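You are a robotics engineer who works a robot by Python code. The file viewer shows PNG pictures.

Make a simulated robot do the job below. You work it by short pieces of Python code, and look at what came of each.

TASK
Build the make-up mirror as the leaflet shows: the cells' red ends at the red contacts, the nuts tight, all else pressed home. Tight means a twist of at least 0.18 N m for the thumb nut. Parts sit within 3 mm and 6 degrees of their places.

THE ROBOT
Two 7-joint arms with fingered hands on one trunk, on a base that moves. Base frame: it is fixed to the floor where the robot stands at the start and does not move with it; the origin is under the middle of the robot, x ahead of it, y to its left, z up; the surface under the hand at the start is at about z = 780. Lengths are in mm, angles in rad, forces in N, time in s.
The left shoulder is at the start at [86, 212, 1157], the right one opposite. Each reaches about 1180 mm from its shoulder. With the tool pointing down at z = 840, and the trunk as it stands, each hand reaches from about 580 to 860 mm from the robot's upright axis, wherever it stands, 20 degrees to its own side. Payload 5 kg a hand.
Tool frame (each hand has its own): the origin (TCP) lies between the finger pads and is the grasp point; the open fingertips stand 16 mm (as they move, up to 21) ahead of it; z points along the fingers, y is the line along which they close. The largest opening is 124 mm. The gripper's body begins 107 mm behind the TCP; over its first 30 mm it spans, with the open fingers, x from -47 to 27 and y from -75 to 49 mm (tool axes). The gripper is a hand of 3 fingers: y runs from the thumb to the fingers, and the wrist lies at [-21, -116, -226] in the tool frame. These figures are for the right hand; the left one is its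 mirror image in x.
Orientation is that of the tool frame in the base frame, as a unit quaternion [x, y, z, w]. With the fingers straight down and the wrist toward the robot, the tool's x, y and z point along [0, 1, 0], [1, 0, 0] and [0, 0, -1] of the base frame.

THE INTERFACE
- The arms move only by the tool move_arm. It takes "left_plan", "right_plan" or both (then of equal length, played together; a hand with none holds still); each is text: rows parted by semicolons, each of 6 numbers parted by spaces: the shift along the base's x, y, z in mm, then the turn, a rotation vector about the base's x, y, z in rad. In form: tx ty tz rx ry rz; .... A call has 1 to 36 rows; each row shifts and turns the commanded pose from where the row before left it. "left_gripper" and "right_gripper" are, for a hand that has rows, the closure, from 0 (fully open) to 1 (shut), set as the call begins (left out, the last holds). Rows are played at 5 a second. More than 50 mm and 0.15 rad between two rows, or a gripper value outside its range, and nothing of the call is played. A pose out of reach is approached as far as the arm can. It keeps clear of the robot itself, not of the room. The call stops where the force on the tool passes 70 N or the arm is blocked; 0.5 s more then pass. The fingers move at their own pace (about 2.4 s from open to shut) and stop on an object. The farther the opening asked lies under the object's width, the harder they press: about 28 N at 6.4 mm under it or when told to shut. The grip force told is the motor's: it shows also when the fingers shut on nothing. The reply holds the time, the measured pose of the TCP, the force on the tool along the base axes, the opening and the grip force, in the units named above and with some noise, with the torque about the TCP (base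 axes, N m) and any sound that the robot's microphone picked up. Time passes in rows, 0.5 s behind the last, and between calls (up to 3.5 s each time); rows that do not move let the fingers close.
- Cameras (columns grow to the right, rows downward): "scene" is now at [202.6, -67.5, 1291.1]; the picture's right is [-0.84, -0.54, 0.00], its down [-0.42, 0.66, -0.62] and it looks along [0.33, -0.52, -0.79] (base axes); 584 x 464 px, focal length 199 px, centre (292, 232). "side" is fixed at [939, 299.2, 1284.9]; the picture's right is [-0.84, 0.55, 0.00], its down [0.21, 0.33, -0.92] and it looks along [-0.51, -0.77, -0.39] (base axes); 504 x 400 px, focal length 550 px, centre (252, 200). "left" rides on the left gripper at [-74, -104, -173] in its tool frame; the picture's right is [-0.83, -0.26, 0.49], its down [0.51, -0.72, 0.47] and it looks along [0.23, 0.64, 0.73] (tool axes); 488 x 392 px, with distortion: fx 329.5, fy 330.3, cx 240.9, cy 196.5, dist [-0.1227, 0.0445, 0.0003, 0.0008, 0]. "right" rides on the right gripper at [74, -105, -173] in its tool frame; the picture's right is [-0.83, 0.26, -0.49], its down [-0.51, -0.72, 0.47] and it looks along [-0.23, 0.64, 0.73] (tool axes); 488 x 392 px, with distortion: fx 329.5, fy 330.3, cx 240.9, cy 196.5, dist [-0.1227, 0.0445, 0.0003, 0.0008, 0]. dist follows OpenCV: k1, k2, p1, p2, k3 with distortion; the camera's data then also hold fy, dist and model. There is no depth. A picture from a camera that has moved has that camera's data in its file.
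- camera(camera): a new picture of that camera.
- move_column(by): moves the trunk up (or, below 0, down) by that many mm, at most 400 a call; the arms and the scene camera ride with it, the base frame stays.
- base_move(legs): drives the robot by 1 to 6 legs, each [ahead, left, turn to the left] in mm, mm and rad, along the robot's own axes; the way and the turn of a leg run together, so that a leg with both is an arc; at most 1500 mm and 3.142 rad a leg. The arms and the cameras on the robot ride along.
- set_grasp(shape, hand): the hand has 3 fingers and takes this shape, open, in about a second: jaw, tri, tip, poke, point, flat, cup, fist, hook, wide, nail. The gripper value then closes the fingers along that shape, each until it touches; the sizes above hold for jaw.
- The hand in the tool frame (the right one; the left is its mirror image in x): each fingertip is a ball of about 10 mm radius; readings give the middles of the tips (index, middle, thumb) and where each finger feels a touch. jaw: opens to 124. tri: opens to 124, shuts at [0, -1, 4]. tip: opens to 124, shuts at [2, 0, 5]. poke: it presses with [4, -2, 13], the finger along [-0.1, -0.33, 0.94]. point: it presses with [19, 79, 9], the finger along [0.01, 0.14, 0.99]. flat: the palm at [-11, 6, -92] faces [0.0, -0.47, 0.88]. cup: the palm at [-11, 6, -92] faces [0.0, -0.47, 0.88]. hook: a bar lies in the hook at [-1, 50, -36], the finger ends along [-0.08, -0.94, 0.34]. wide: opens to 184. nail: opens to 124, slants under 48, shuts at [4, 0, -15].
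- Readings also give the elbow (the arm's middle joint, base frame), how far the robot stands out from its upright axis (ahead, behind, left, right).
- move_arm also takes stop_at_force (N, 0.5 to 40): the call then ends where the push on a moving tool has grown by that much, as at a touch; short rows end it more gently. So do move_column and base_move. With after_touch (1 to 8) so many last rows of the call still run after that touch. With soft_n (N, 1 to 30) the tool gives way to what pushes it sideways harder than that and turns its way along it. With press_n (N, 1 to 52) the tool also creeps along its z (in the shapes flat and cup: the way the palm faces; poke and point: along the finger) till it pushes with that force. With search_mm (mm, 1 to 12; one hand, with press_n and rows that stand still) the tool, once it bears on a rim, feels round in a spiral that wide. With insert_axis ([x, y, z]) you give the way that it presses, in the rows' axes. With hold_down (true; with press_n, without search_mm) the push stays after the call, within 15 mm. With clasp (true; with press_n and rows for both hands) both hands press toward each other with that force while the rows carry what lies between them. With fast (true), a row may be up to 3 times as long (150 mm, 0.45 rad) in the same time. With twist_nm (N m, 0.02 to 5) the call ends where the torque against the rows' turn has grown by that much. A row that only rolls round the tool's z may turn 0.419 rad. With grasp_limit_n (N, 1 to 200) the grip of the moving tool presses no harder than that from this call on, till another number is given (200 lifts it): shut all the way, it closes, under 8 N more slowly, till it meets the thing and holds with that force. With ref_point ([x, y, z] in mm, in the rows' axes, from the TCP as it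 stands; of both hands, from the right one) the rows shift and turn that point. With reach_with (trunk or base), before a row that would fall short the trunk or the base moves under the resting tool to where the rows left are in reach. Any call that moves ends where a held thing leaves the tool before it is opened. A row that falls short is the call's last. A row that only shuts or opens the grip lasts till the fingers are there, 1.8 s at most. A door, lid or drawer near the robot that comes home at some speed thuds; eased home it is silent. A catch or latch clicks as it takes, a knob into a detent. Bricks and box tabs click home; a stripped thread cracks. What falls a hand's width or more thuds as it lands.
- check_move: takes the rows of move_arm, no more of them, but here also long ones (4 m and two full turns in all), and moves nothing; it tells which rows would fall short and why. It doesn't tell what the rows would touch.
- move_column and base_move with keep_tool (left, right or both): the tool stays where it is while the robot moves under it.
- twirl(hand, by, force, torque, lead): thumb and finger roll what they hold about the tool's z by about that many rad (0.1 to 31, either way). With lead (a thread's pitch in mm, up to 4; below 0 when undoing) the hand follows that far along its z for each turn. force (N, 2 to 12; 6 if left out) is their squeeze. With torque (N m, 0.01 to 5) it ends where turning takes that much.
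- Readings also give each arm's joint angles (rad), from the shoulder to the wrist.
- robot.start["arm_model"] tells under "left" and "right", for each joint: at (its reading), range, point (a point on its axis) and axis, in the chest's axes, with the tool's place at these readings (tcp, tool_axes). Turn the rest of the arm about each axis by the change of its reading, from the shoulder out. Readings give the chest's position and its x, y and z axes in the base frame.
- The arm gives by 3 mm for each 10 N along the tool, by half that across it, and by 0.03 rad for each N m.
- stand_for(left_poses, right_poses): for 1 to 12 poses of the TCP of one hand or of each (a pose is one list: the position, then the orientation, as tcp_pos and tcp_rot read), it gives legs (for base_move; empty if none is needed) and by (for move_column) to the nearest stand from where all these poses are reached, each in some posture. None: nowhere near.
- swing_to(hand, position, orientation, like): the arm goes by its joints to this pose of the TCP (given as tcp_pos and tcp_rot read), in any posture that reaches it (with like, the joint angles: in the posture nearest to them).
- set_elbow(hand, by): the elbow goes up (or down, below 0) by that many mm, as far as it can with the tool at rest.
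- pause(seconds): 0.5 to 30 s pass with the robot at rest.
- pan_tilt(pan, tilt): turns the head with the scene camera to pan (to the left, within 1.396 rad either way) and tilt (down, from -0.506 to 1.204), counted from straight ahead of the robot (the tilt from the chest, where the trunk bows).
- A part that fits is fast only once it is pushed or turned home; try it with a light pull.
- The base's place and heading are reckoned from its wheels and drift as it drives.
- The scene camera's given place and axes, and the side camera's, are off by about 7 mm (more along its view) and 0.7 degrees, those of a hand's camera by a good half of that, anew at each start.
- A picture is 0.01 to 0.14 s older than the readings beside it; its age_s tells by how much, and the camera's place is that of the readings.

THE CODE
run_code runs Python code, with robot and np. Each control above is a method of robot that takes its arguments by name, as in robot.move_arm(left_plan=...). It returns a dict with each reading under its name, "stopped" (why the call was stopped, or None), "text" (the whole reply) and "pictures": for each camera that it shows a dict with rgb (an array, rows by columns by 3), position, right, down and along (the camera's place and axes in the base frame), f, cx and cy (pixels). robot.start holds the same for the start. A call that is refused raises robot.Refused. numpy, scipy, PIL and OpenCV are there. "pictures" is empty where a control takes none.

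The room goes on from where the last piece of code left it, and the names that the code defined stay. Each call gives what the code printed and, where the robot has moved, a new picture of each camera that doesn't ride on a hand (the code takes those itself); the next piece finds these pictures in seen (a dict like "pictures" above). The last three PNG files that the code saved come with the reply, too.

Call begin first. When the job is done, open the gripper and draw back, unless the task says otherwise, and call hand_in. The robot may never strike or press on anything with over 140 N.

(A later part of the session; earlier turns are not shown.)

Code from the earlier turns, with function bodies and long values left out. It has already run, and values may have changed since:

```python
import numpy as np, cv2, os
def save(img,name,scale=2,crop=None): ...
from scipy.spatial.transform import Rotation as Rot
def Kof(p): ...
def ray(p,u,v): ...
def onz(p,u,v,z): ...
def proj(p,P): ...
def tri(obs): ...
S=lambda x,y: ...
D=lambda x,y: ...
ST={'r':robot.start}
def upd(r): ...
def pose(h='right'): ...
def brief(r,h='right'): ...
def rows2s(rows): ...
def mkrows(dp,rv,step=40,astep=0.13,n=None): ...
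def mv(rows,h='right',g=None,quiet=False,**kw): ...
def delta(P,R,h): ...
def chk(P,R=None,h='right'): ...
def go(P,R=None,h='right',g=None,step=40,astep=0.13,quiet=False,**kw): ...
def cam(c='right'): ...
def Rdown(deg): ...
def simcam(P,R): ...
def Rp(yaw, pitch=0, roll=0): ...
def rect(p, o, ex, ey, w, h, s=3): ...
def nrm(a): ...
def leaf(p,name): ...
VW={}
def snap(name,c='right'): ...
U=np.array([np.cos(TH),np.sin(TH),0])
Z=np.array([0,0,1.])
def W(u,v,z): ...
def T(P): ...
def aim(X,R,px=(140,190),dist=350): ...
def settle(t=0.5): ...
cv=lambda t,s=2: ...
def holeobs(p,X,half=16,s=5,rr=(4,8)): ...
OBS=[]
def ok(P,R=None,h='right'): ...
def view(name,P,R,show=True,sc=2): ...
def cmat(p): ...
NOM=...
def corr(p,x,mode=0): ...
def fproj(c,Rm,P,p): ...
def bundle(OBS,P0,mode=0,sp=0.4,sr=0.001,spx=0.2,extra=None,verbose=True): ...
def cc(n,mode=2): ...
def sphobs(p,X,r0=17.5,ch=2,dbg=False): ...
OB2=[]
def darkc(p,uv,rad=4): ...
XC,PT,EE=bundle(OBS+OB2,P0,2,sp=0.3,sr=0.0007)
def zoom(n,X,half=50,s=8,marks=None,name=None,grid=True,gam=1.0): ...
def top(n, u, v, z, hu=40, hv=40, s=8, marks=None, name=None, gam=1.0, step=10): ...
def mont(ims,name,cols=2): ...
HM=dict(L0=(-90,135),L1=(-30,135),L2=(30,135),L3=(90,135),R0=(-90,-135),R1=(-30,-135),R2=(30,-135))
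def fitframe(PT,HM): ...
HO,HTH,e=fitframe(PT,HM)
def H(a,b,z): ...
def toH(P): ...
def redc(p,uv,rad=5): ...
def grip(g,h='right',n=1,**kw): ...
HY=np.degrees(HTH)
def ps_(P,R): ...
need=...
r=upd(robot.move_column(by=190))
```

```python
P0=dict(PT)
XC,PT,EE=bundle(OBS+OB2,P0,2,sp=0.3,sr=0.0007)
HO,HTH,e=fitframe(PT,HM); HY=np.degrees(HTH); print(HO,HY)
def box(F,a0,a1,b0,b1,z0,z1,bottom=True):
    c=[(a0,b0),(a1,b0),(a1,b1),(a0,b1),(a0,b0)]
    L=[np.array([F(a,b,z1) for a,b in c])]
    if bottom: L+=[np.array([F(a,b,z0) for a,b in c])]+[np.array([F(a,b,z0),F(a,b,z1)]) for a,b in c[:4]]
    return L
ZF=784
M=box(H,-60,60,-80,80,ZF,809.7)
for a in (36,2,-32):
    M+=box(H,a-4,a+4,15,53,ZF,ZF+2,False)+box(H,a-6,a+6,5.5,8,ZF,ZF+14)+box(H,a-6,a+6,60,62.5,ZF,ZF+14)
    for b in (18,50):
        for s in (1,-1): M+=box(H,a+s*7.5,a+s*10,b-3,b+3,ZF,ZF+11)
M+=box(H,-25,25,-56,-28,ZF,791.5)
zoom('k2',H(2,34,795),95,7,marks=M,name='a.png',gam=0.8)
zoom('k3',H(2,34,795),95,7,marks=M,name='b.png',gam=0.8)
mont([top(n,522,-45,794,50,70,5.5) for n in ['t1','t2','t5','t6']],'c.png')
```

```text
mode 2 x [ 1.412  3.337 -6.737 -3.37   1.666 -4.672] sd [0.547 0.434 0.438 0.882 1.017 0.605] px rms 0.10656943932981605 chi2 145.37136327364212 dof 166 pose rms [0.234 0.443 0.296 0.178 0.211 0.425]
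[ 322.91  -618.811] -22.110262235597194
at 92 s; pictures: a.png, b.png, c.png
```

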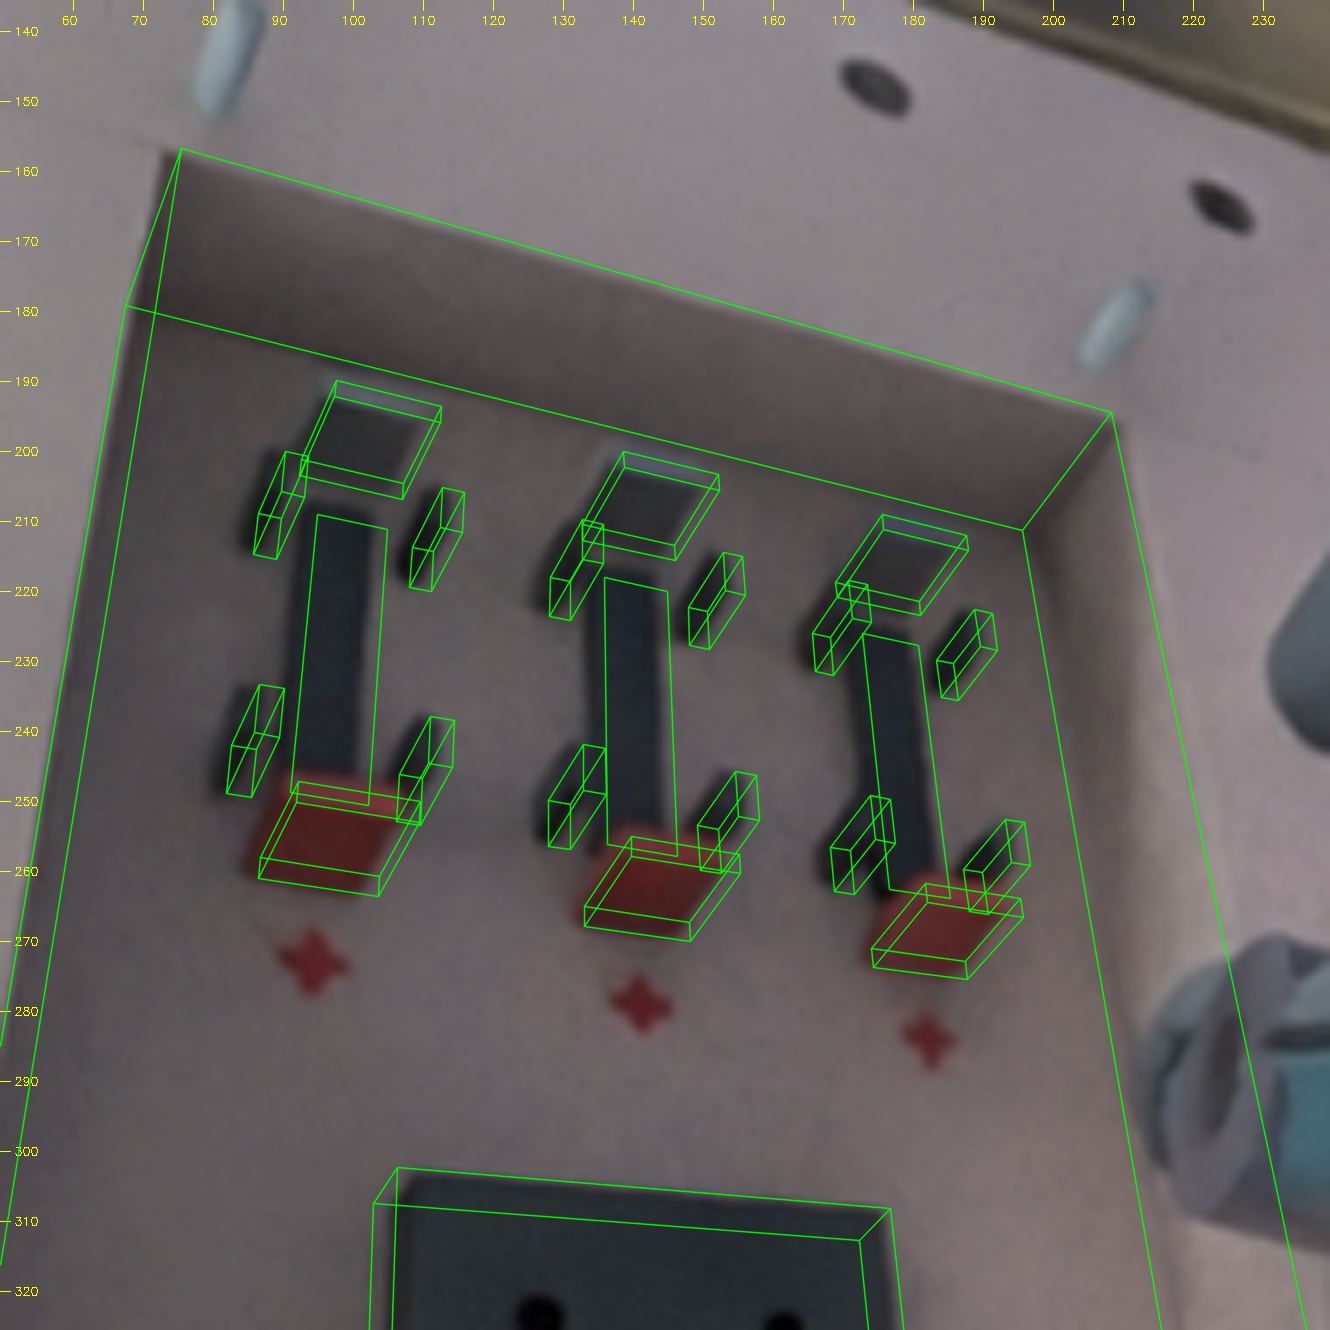

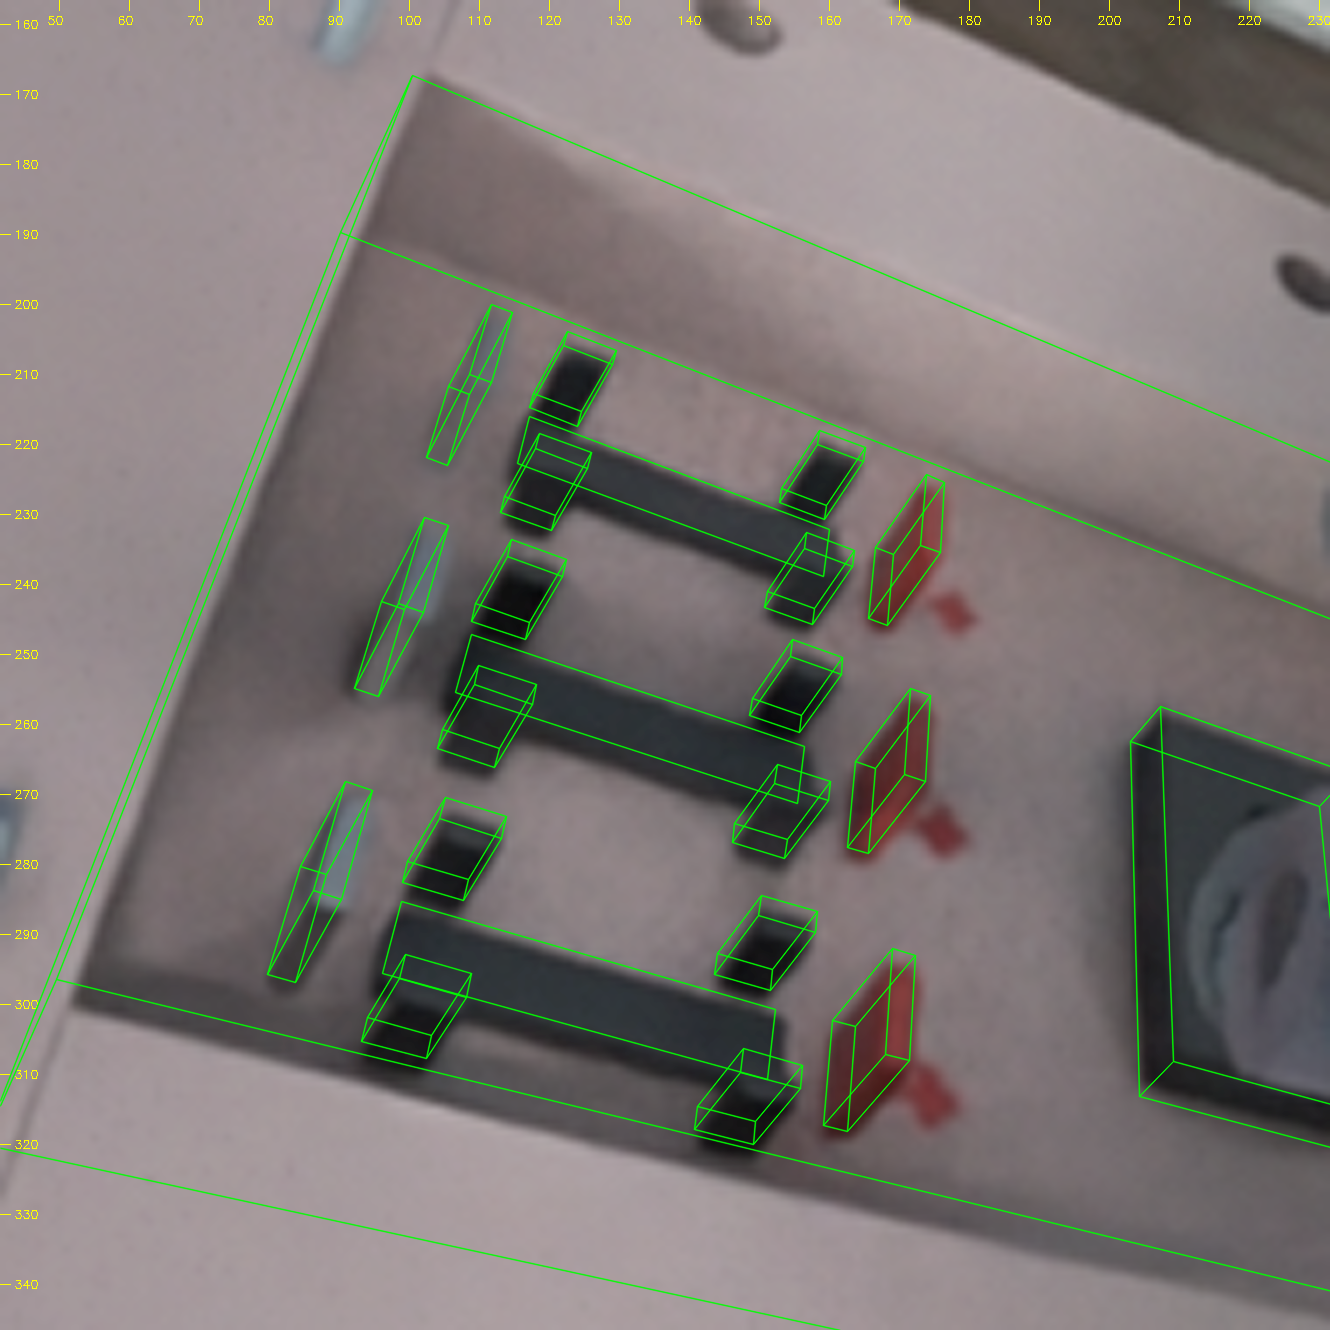

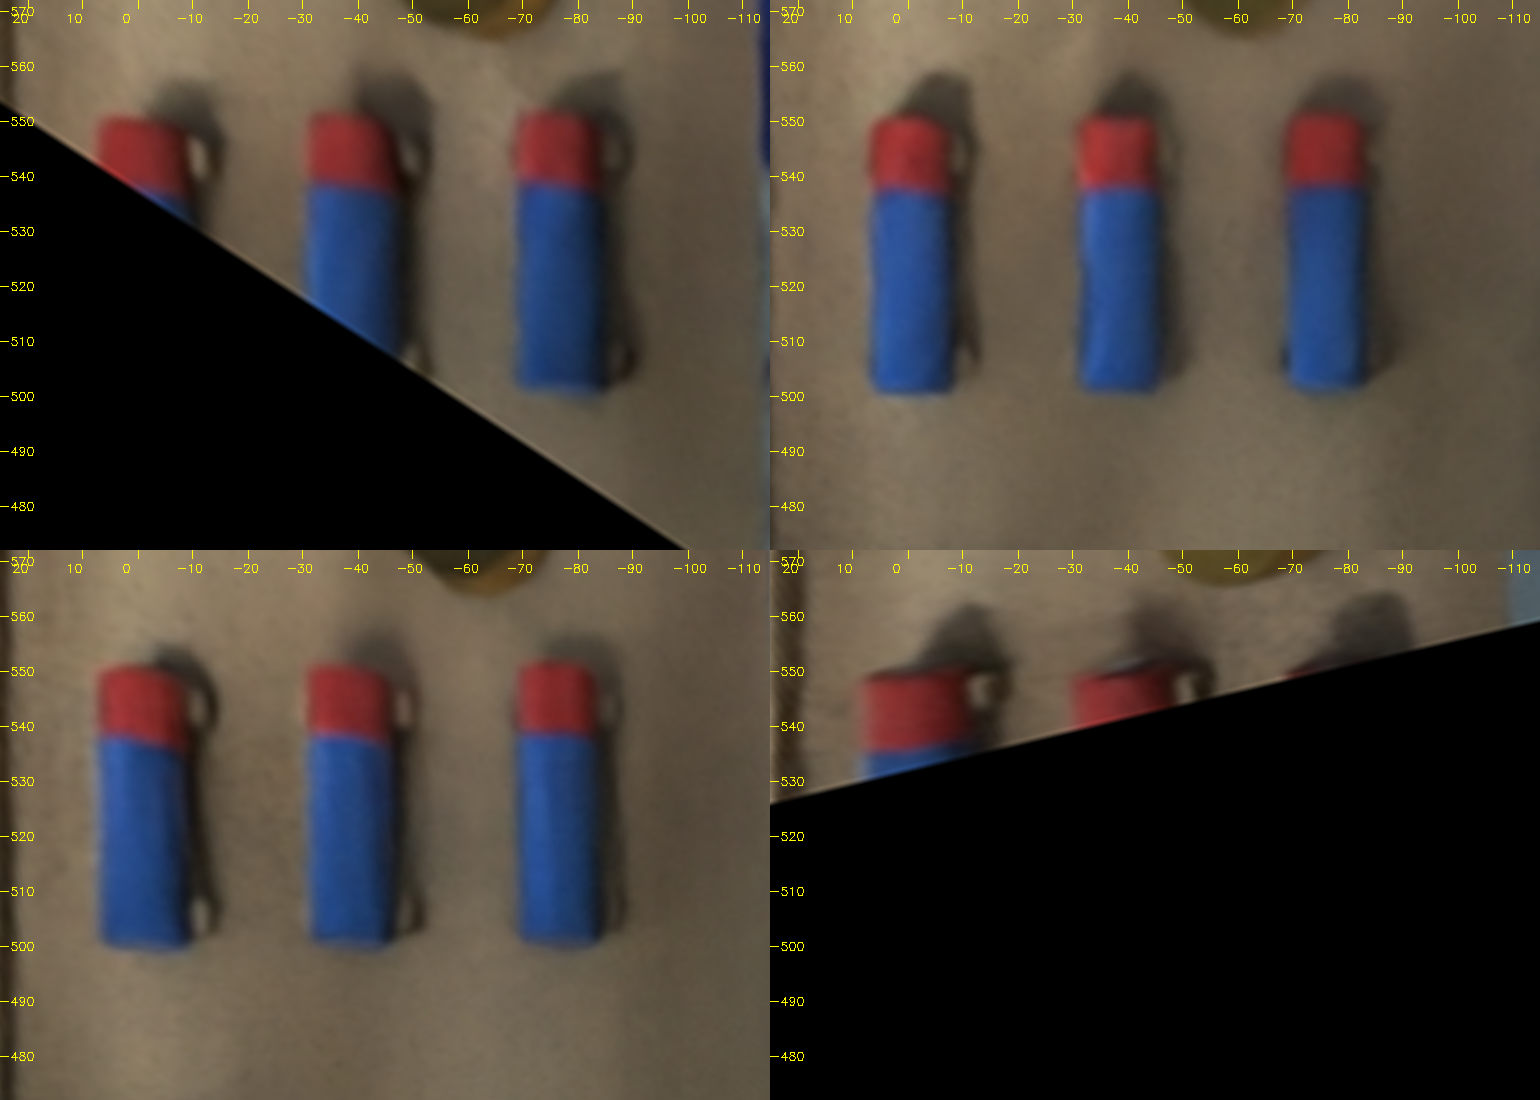

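```python
view('t7',W(530,-90,880),Rp(30,0),show=False)
view('t8',W(470,-70,870),Rp(-5,0),show=False)
top('t7',520,-50,790,130,110,5,name='a.png',gam=0.7)
top('t8',520,-50,790,130,110,5,name='b.png',gam=0.7)
save(VW['t8']['rgb'],'c.png',3)
```

```text
t7 [530.7 -87.9 882.5] elbow [ 181. -506. 1006.] None
t8 [468.5 -71.7 868.6] elbow [  70. -417.  934.] None
at 98 s; pictures: scene, side, a.png, b.png, c.png
```

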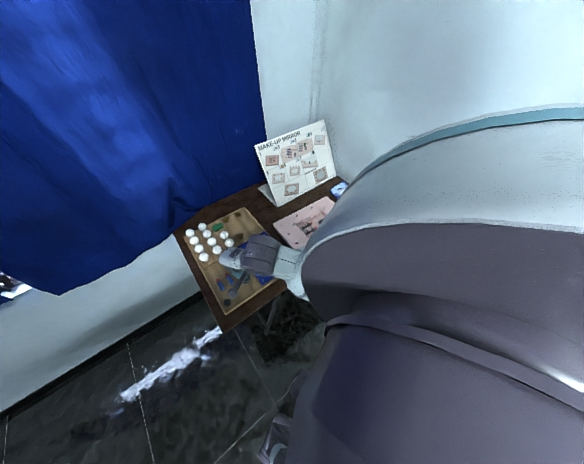

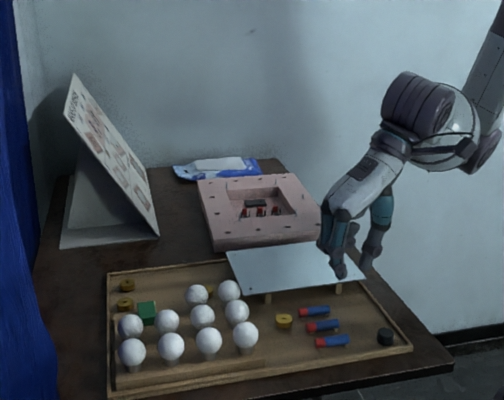

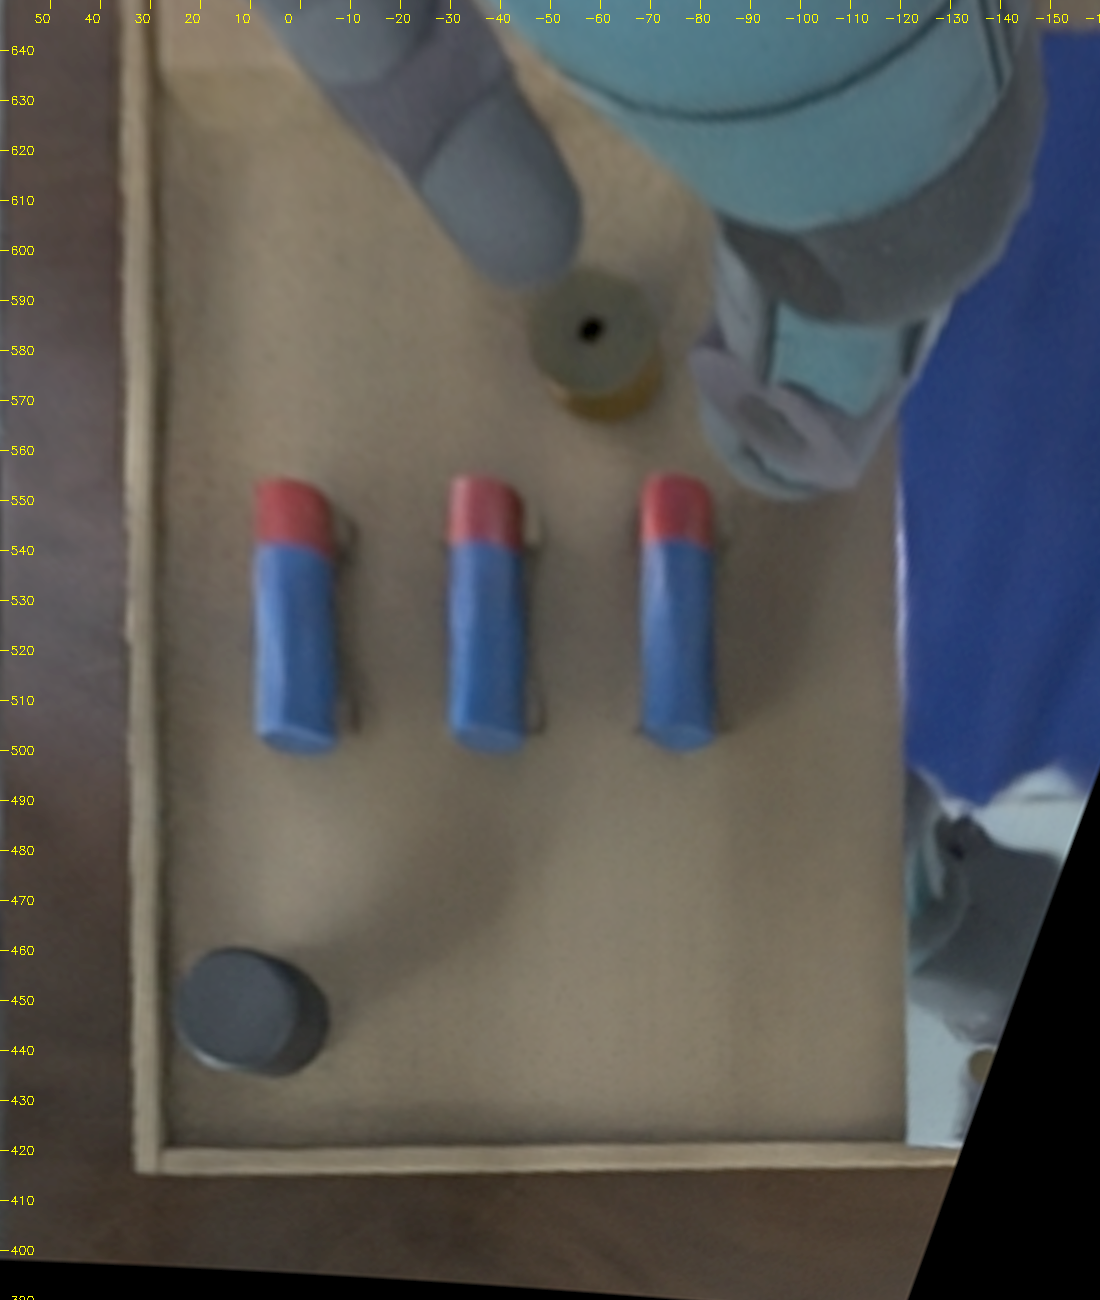

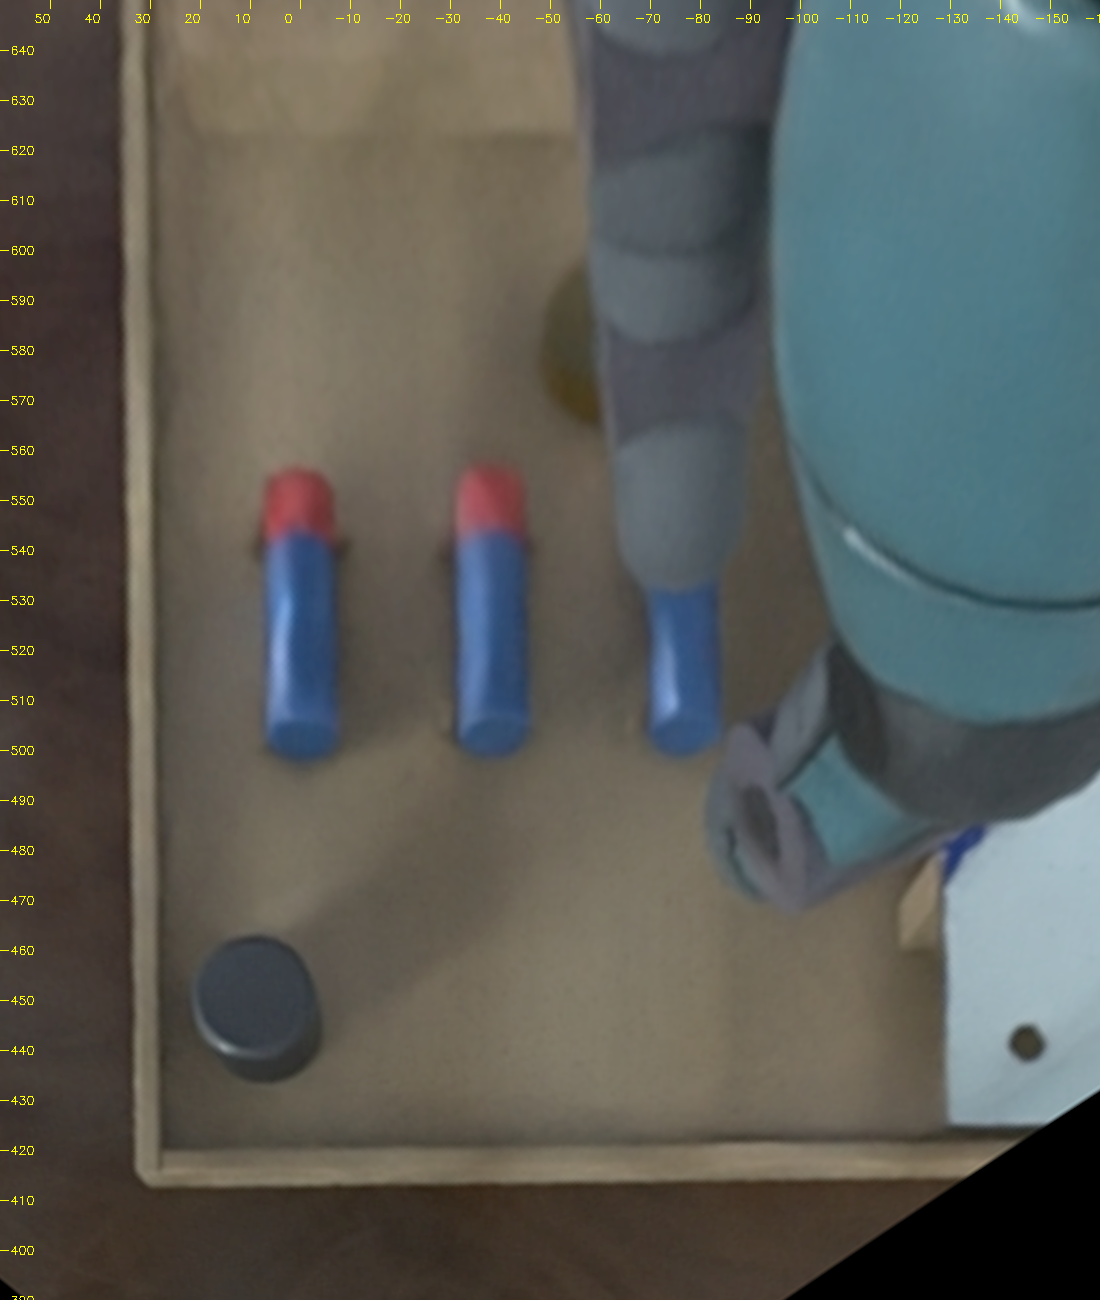

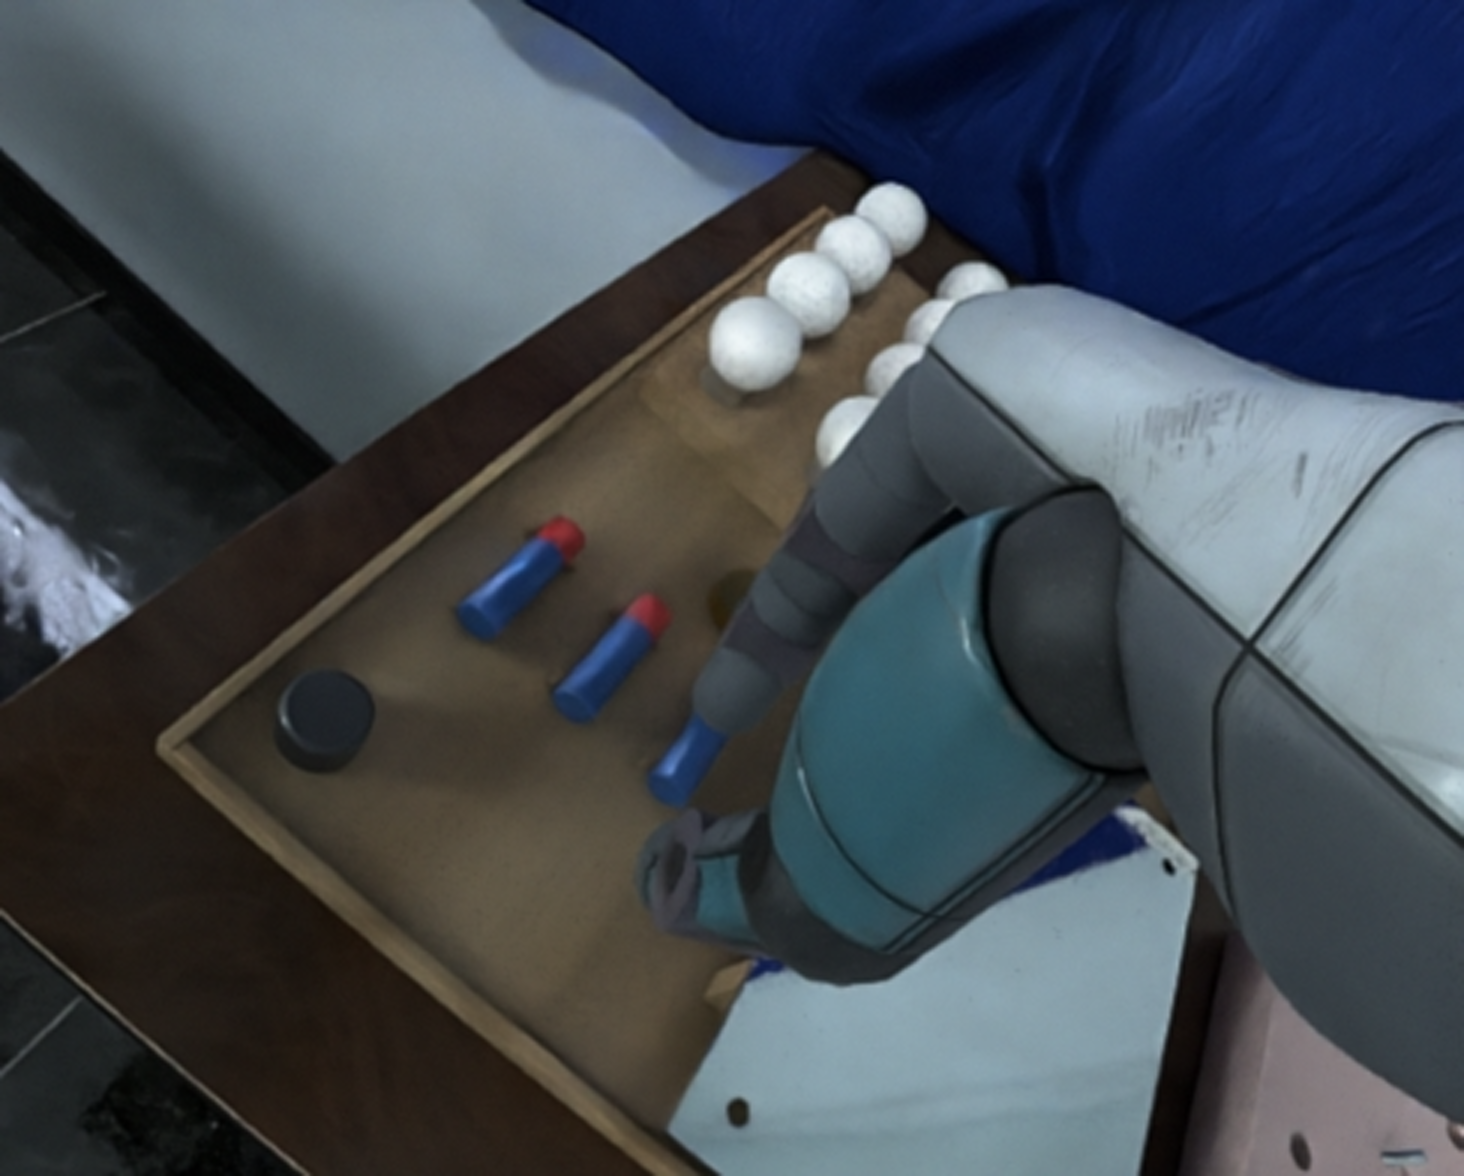

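```python
TY=70.6
def err(P,R,h='right'):
    dp,rv=delta(P,R,h); return dp,np.degrees(rv)
def fine(P,R=None,h='right',tol=0.45,atol=0.25,n=4,verbose=False,**kw):
    for i in range(n):
        dp,rv=err(P,R,h)
        if verbose: print('  err',dp.round(2),rv.round(2))
        if np.linalg.norm(dp)<tol and np.linalg.norm(rv)<atol: break
        dp,rv=delta(P,R,h)
        r=mv(mkrows(dp,rv,25,0.1)+[[0]*6],h,quiet=True,**kw)
        if r['stopped']: print('STOP',r['stopped']); break
    return err(P,R,h)
def travel(P,R,h='right',g=None):
    if not ok(P,R,h): raise RuntimeError('not reachable')
    r=go(P,R,h,g,quiet=True)
    if r['stopped']: raise RuntimeError(r['stopped'])
    return settle()
def gw(w): return float(np.clip(1-w/124.,0,1))
travel(W(470,-55,830),Rp(TY),g=gw(20))
print(fine(W(470,-55,812),Rp(TY),verbose=True,n=6))
for i in range(4):
    r=mv([[0]*6]*2); p=cam(); print('   ',p['position']-pose()[1].apply(NOM['pos'])-pose()[0])
r=mv([[0,0,-1.5,0,0,0]]*14,stop_at_force=3); print(r['text'])
r=settle(1); print(r['right_tcp_pos'],r['right_mean force'])
r=mv([[0,0,10,0,0,0]]*2)
```

```text
err [ -1.06   0.07 -18.3 ] [-0.19  0.26  0.18]
  err [ 0.54 -0.43 -0.7 ] [ 0.09 -0.13  0.18]
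  err [ 0.54  0.17 -0.2 ] [-0.02 -0.11 -0.29]
  err [-0.76  1.07  0.7 ] [-0.02 -0.11 -0.29]
  err [ 0.04 -0.03 -0.4 ] [-0.21  0.15  0.18]
  err [ 0.14  0.07 -0.4 ] [0.36 0.06 0.18]
(array([ 0.344, -0.133,  0.1  ]), array([ 0.094, -0.132, -0.287]))
t 106.3 pos [ 422.5 -212.4  811.9] F [-0.5 -0.3 -0.5] M [-0.01  0.03  0.01] w 20.4 gf 0.2 stop None
    [-0.461 -1.701  0.743]
t 106.8 pos [ 422.5 -212.4  811.9] F [ 0.4 -0.3 -0.5] M [-0.04  0.    0.01] w 20.4 gf 0.2 stop None
    [-0.461 -1.701  0.743]
t 107.3 pos [ 422.5 -212.4  811.9] F [ 0.5  0.3 -0.5] M [-0.02 -0.03  0.  ] w 20.4 gf 0.1 stop None
    [-0.461 -1.701  0.743]
t 107.8 pos [ 422.5 -212.4  811.9] F [0.7 0.  0.4] M [ 0.02  0.   -0.02] w 20.4 gf 0.2 stop None
    [-0.461 -1.701  0.743]
t 110.0 pos [ 422.9 -213.   803.5] F [ 1.2  0.6 -0.2] M [ 0.02 -0.03  0.01] w 20.5 gf 0.1 stop stopped in row 8 (right hand): the force on the tool changed by as much as was asked; the commanded pose now lies on the row's line, as far along as the tool got
clock: 110.0
left_tcp_pos: [559.2, 200.5, 1278.2]
left_tcp_rot: [0.708, 0.706, -0.001, -0.001]
left_ft_force: [-0.8, 0.5, 1.0]
left_moment: [0.02, -0.02, -0.04]
left_grip_width: 123.6
left_grip_force: 0.1
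left_shape: jaw
left_fingertips: [[-8.9, 70.8, 4.2], [15.2, 72.0, 5.2], [0.0, -71.4, 1.8]]
left_joint angles: [1.482, 0.958, -0.824, 2.292, 1.134, -1.813, 1.08]
left_elbow: [314.4, 586.9, 1293.7]
right_tcp_pos: [422.9, -213.0, 803.5]
right_tcp_rot: [0.166, 0.986, -0.001, -0.001]
right_ft_force: [1.2, 0.6, -0.2]
right_moment: [0.02, -0.03, 0.01]
right_grip_width: 20.5
right_grip_force: 0.1
right_shape: tip
right_fingertips: [[2.2, 19.9, 4.6], [-13.6, -4.0, -56.8], [0.0, -21.4, 2.4]]
right_touch: [[5.4, 22.0, 17.5], -, -]
right_joint angles: [0.164, 0.908, -0.408, 2.108, 1.166, -1.052, -0.679]
right_elbow: [41.6, -581.6, 1046.6]
right joints allow a turn about the tool's z of: [1.92, -3.665]
trunk travel left (down, up): [-540.0, 23.0]
robot x, y, heading: [-1.8, 1.9, -0.001]
stands out: [656.0, 260.0, 678.0, 677.0]
chest position: [4.2, 0.5, 1362.1]
chest axes: [[0.9773, 0.0, -0.2117], [0.0, 1.0, 0.0], [0.2117, 0.0, 0.9773]]
head pan, tilt: [-1.0, 0.906]
stopped in row 8 (right hand): the force on the tool changed by as much as was asked; the commanded pose now lies on the row's line, as far along as the tool got
[423.0, -213.0, 803.5] [-0.1, 0.13, 0.47]
t 111.8 pos [ 422.2 -213.3  823.6] F [ 0.8  0.  -0.4] M [ 0.   -0.02  0.01] w 21.5 gf 0.1 stop None
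at 112 s; pictures: scene, side
```

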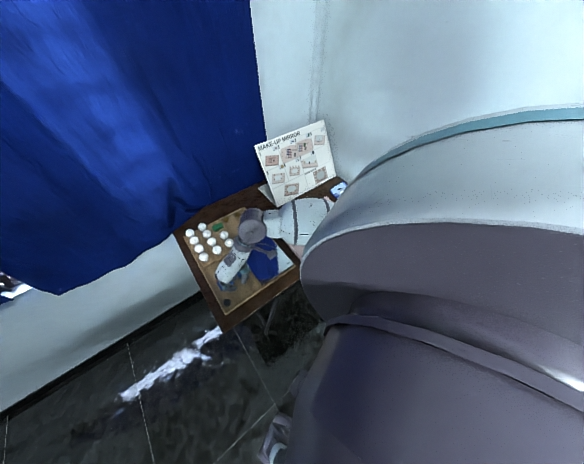

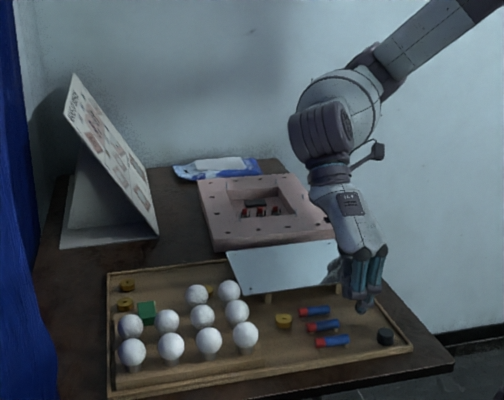

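```python
travel(W(470,-55,900),Rp(TY))
travel((450,330,1278),None,'left')
sd=cam('side'); al=np.array(sd['along']); 
x=-al; zt_=np.array(sd['down']); y=np.cross(zt_,x); Rs=Rot.from_matrix(np.array([x,y,zt_]).T)
Ps=np.array(sd['position'])+al*340+zt_*40
print(Ps,T(Ps),Rs.as_matrix())
travel(W(620,0,1080),Rp(10))
travel(Ps,Rs)
def prof(name=None):
    q=cam('side'); p,R=pose(); ex,ey,ez=R.as_matrix().T
    im=np.ascontiguousarray(rect(q,p+70*ey-70*ez,-ey,ez,140,100,5))
    im=(255*(im/255.)**0.7).astype(np.uint8)
    ft=np.array(ST['r']['right_fingertips'])
    for f in ft[[0,2]]: cv2.circle(im,(int((70-f[1])*5),int((70+f[2])*5)),50,(0,255,0),1)
    for k in range(-60,70,10): cv2.drawMarker(im,((70-k)*5,350),(255,255,0),cv2.MARKER_CROSS,6,1)
    for k in range(-60,30,10): cv2.drawMarker(im,(350,(70+k)*5),(255,255,0),cv2.MARKER_CROSS,6,1)
    return im
ims=[]
for sh in ['tip','nail','tri']:
    upd(robot.set_grasp(shape=sh,hand='right'))
    for w in (30,14):
        grip(gw(w),n=3); settle(); ims.append(prof())
mont(ims,'a.png')
```

```text
[ 775.29   50.68 1115.66] [ 711.201  312.788 1115.66 ] [[ 0.507  0.835  0.214]
 [ 0.769 -0.55   0.325]
 [ 0.389 -0.    -0.921]]
at 139 s; pictures: scene, side, a.png
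```

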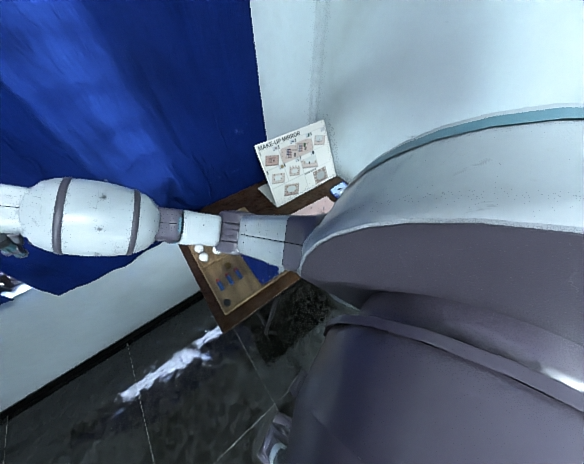

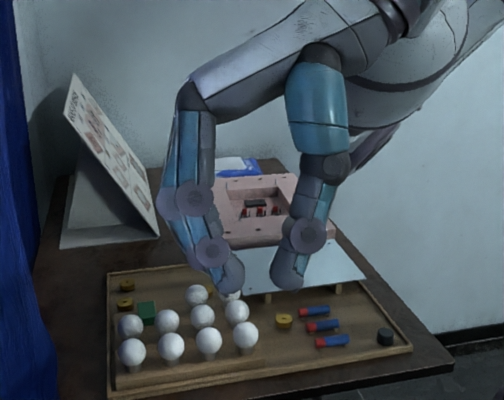

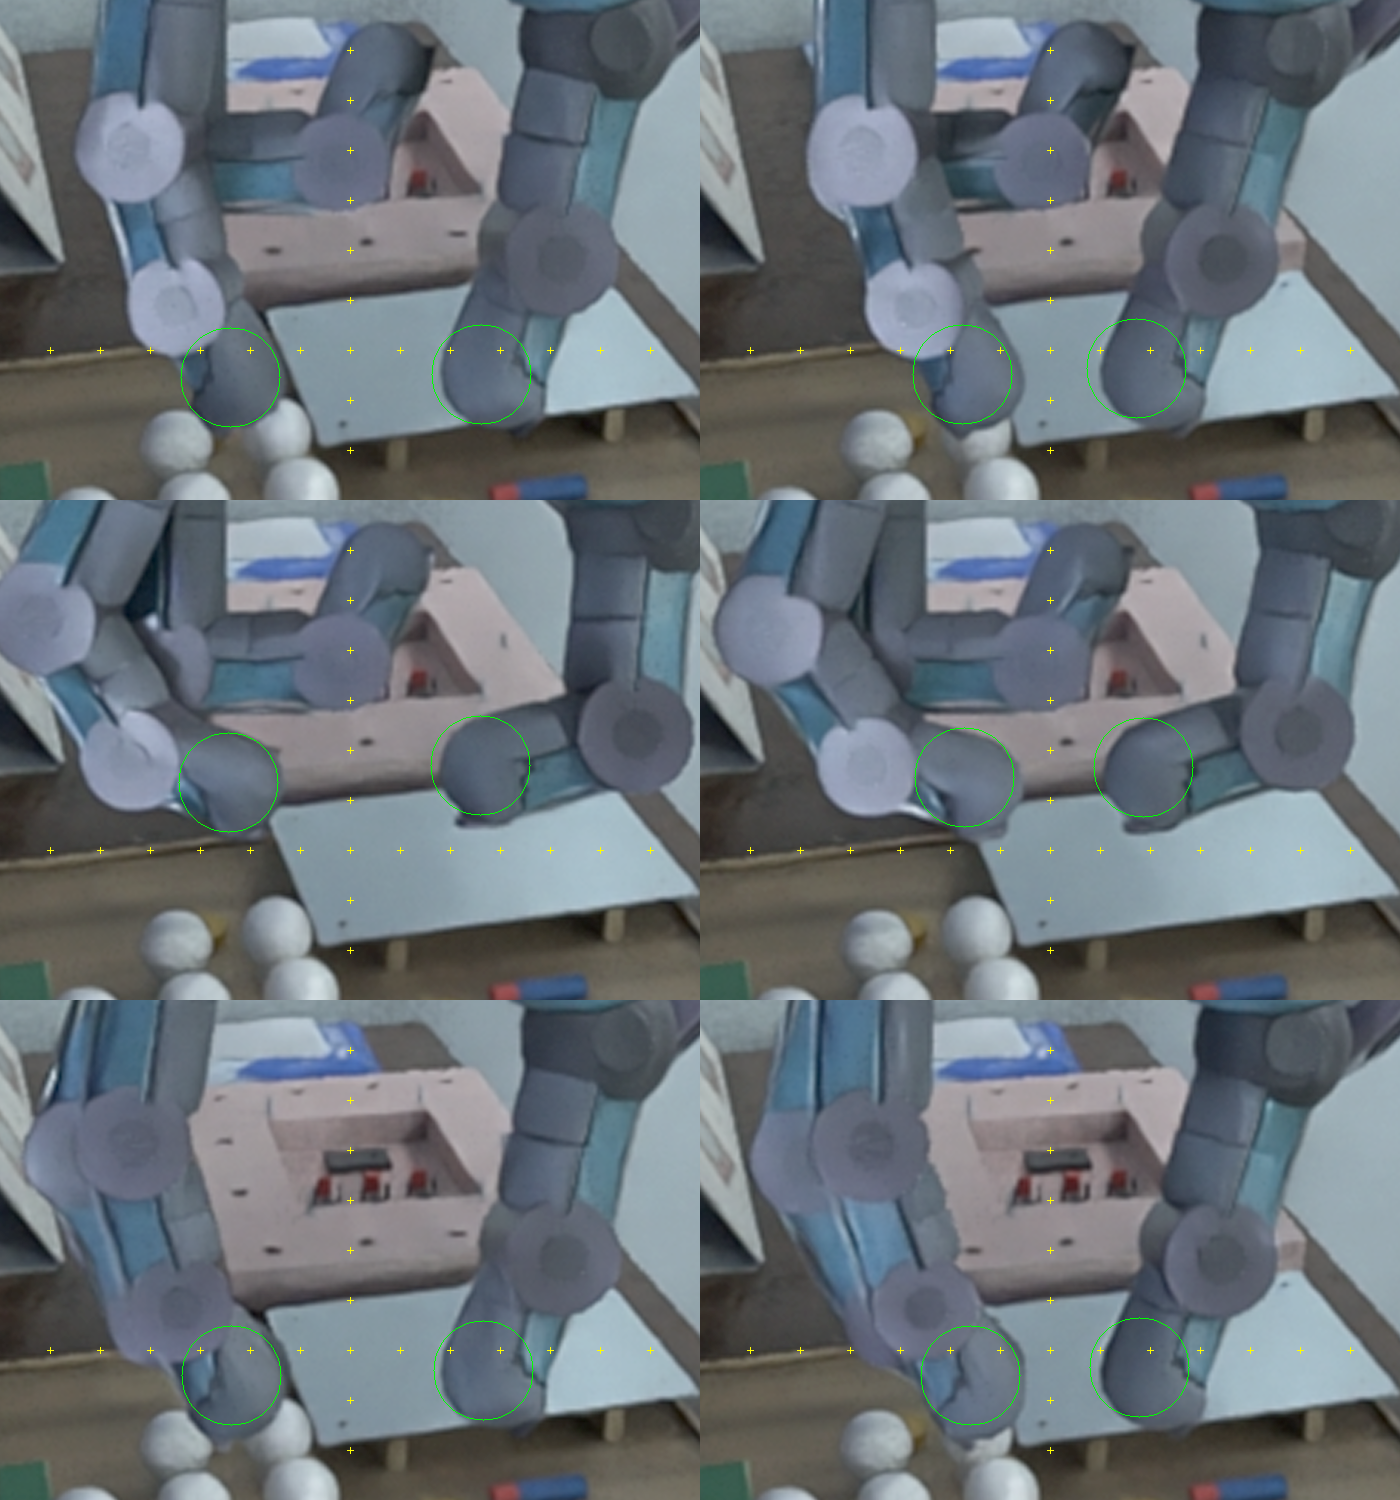

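```python
upd(robot.set_grasp(shape='tip',hand='right'))
travel(W(620,0,1080),Rp(10),g=gw(21))
travel(W(560,-70,920),Rp(40))
CELLS=[W(526.3,-76.3,793),W(525.9,-38.3,793),W(525.5,-0.4,793)]
def cellpose(i,z): 
    R=Rp(TY-3); P=CELLS[i]-R.apply([1.1,0,0]); P[2]=z; return P,R
travel(*cellpose(0,835))
print(fine(*cellpose(0,820)))
snap('c0a'); 
def cyl(C,d,L=50.5,r=7):
    d=nrm(d); e1=nrm(np.cross(d,Z if abs(d[2])<0.9 else U)); e2=np.cross(d,e1); t=np.linspace(0,2*np.pi,25)[:,None]
    return [C+s*L/2*d+r*(np.cos(t)*e1+np.sin(t)*e2) for s in (1,-1)]
TU=np.array([np.cos(np.radians(TY-90)),np.sin(np.radians(TY-90)),0])
zoom('c0a',pose()[0],90,7,marks=sum([cyl(c,TU) for c in CELLS],[]),name='a.png',gam=0.8)
mont([zoom(n,CELLS[1],60,6,marks=sum([cyl(c,TU) for c in CELLS],[]),gam=0.8) for n in ['t2','t5','t7','t8']],'b.png')
```

```text
(array([ 0.981,  1.277, -0.2  ]), array([ 0.068, -0.247,  0.197]))
at 150 s; pictures: scene, side, a.png, b.png
```

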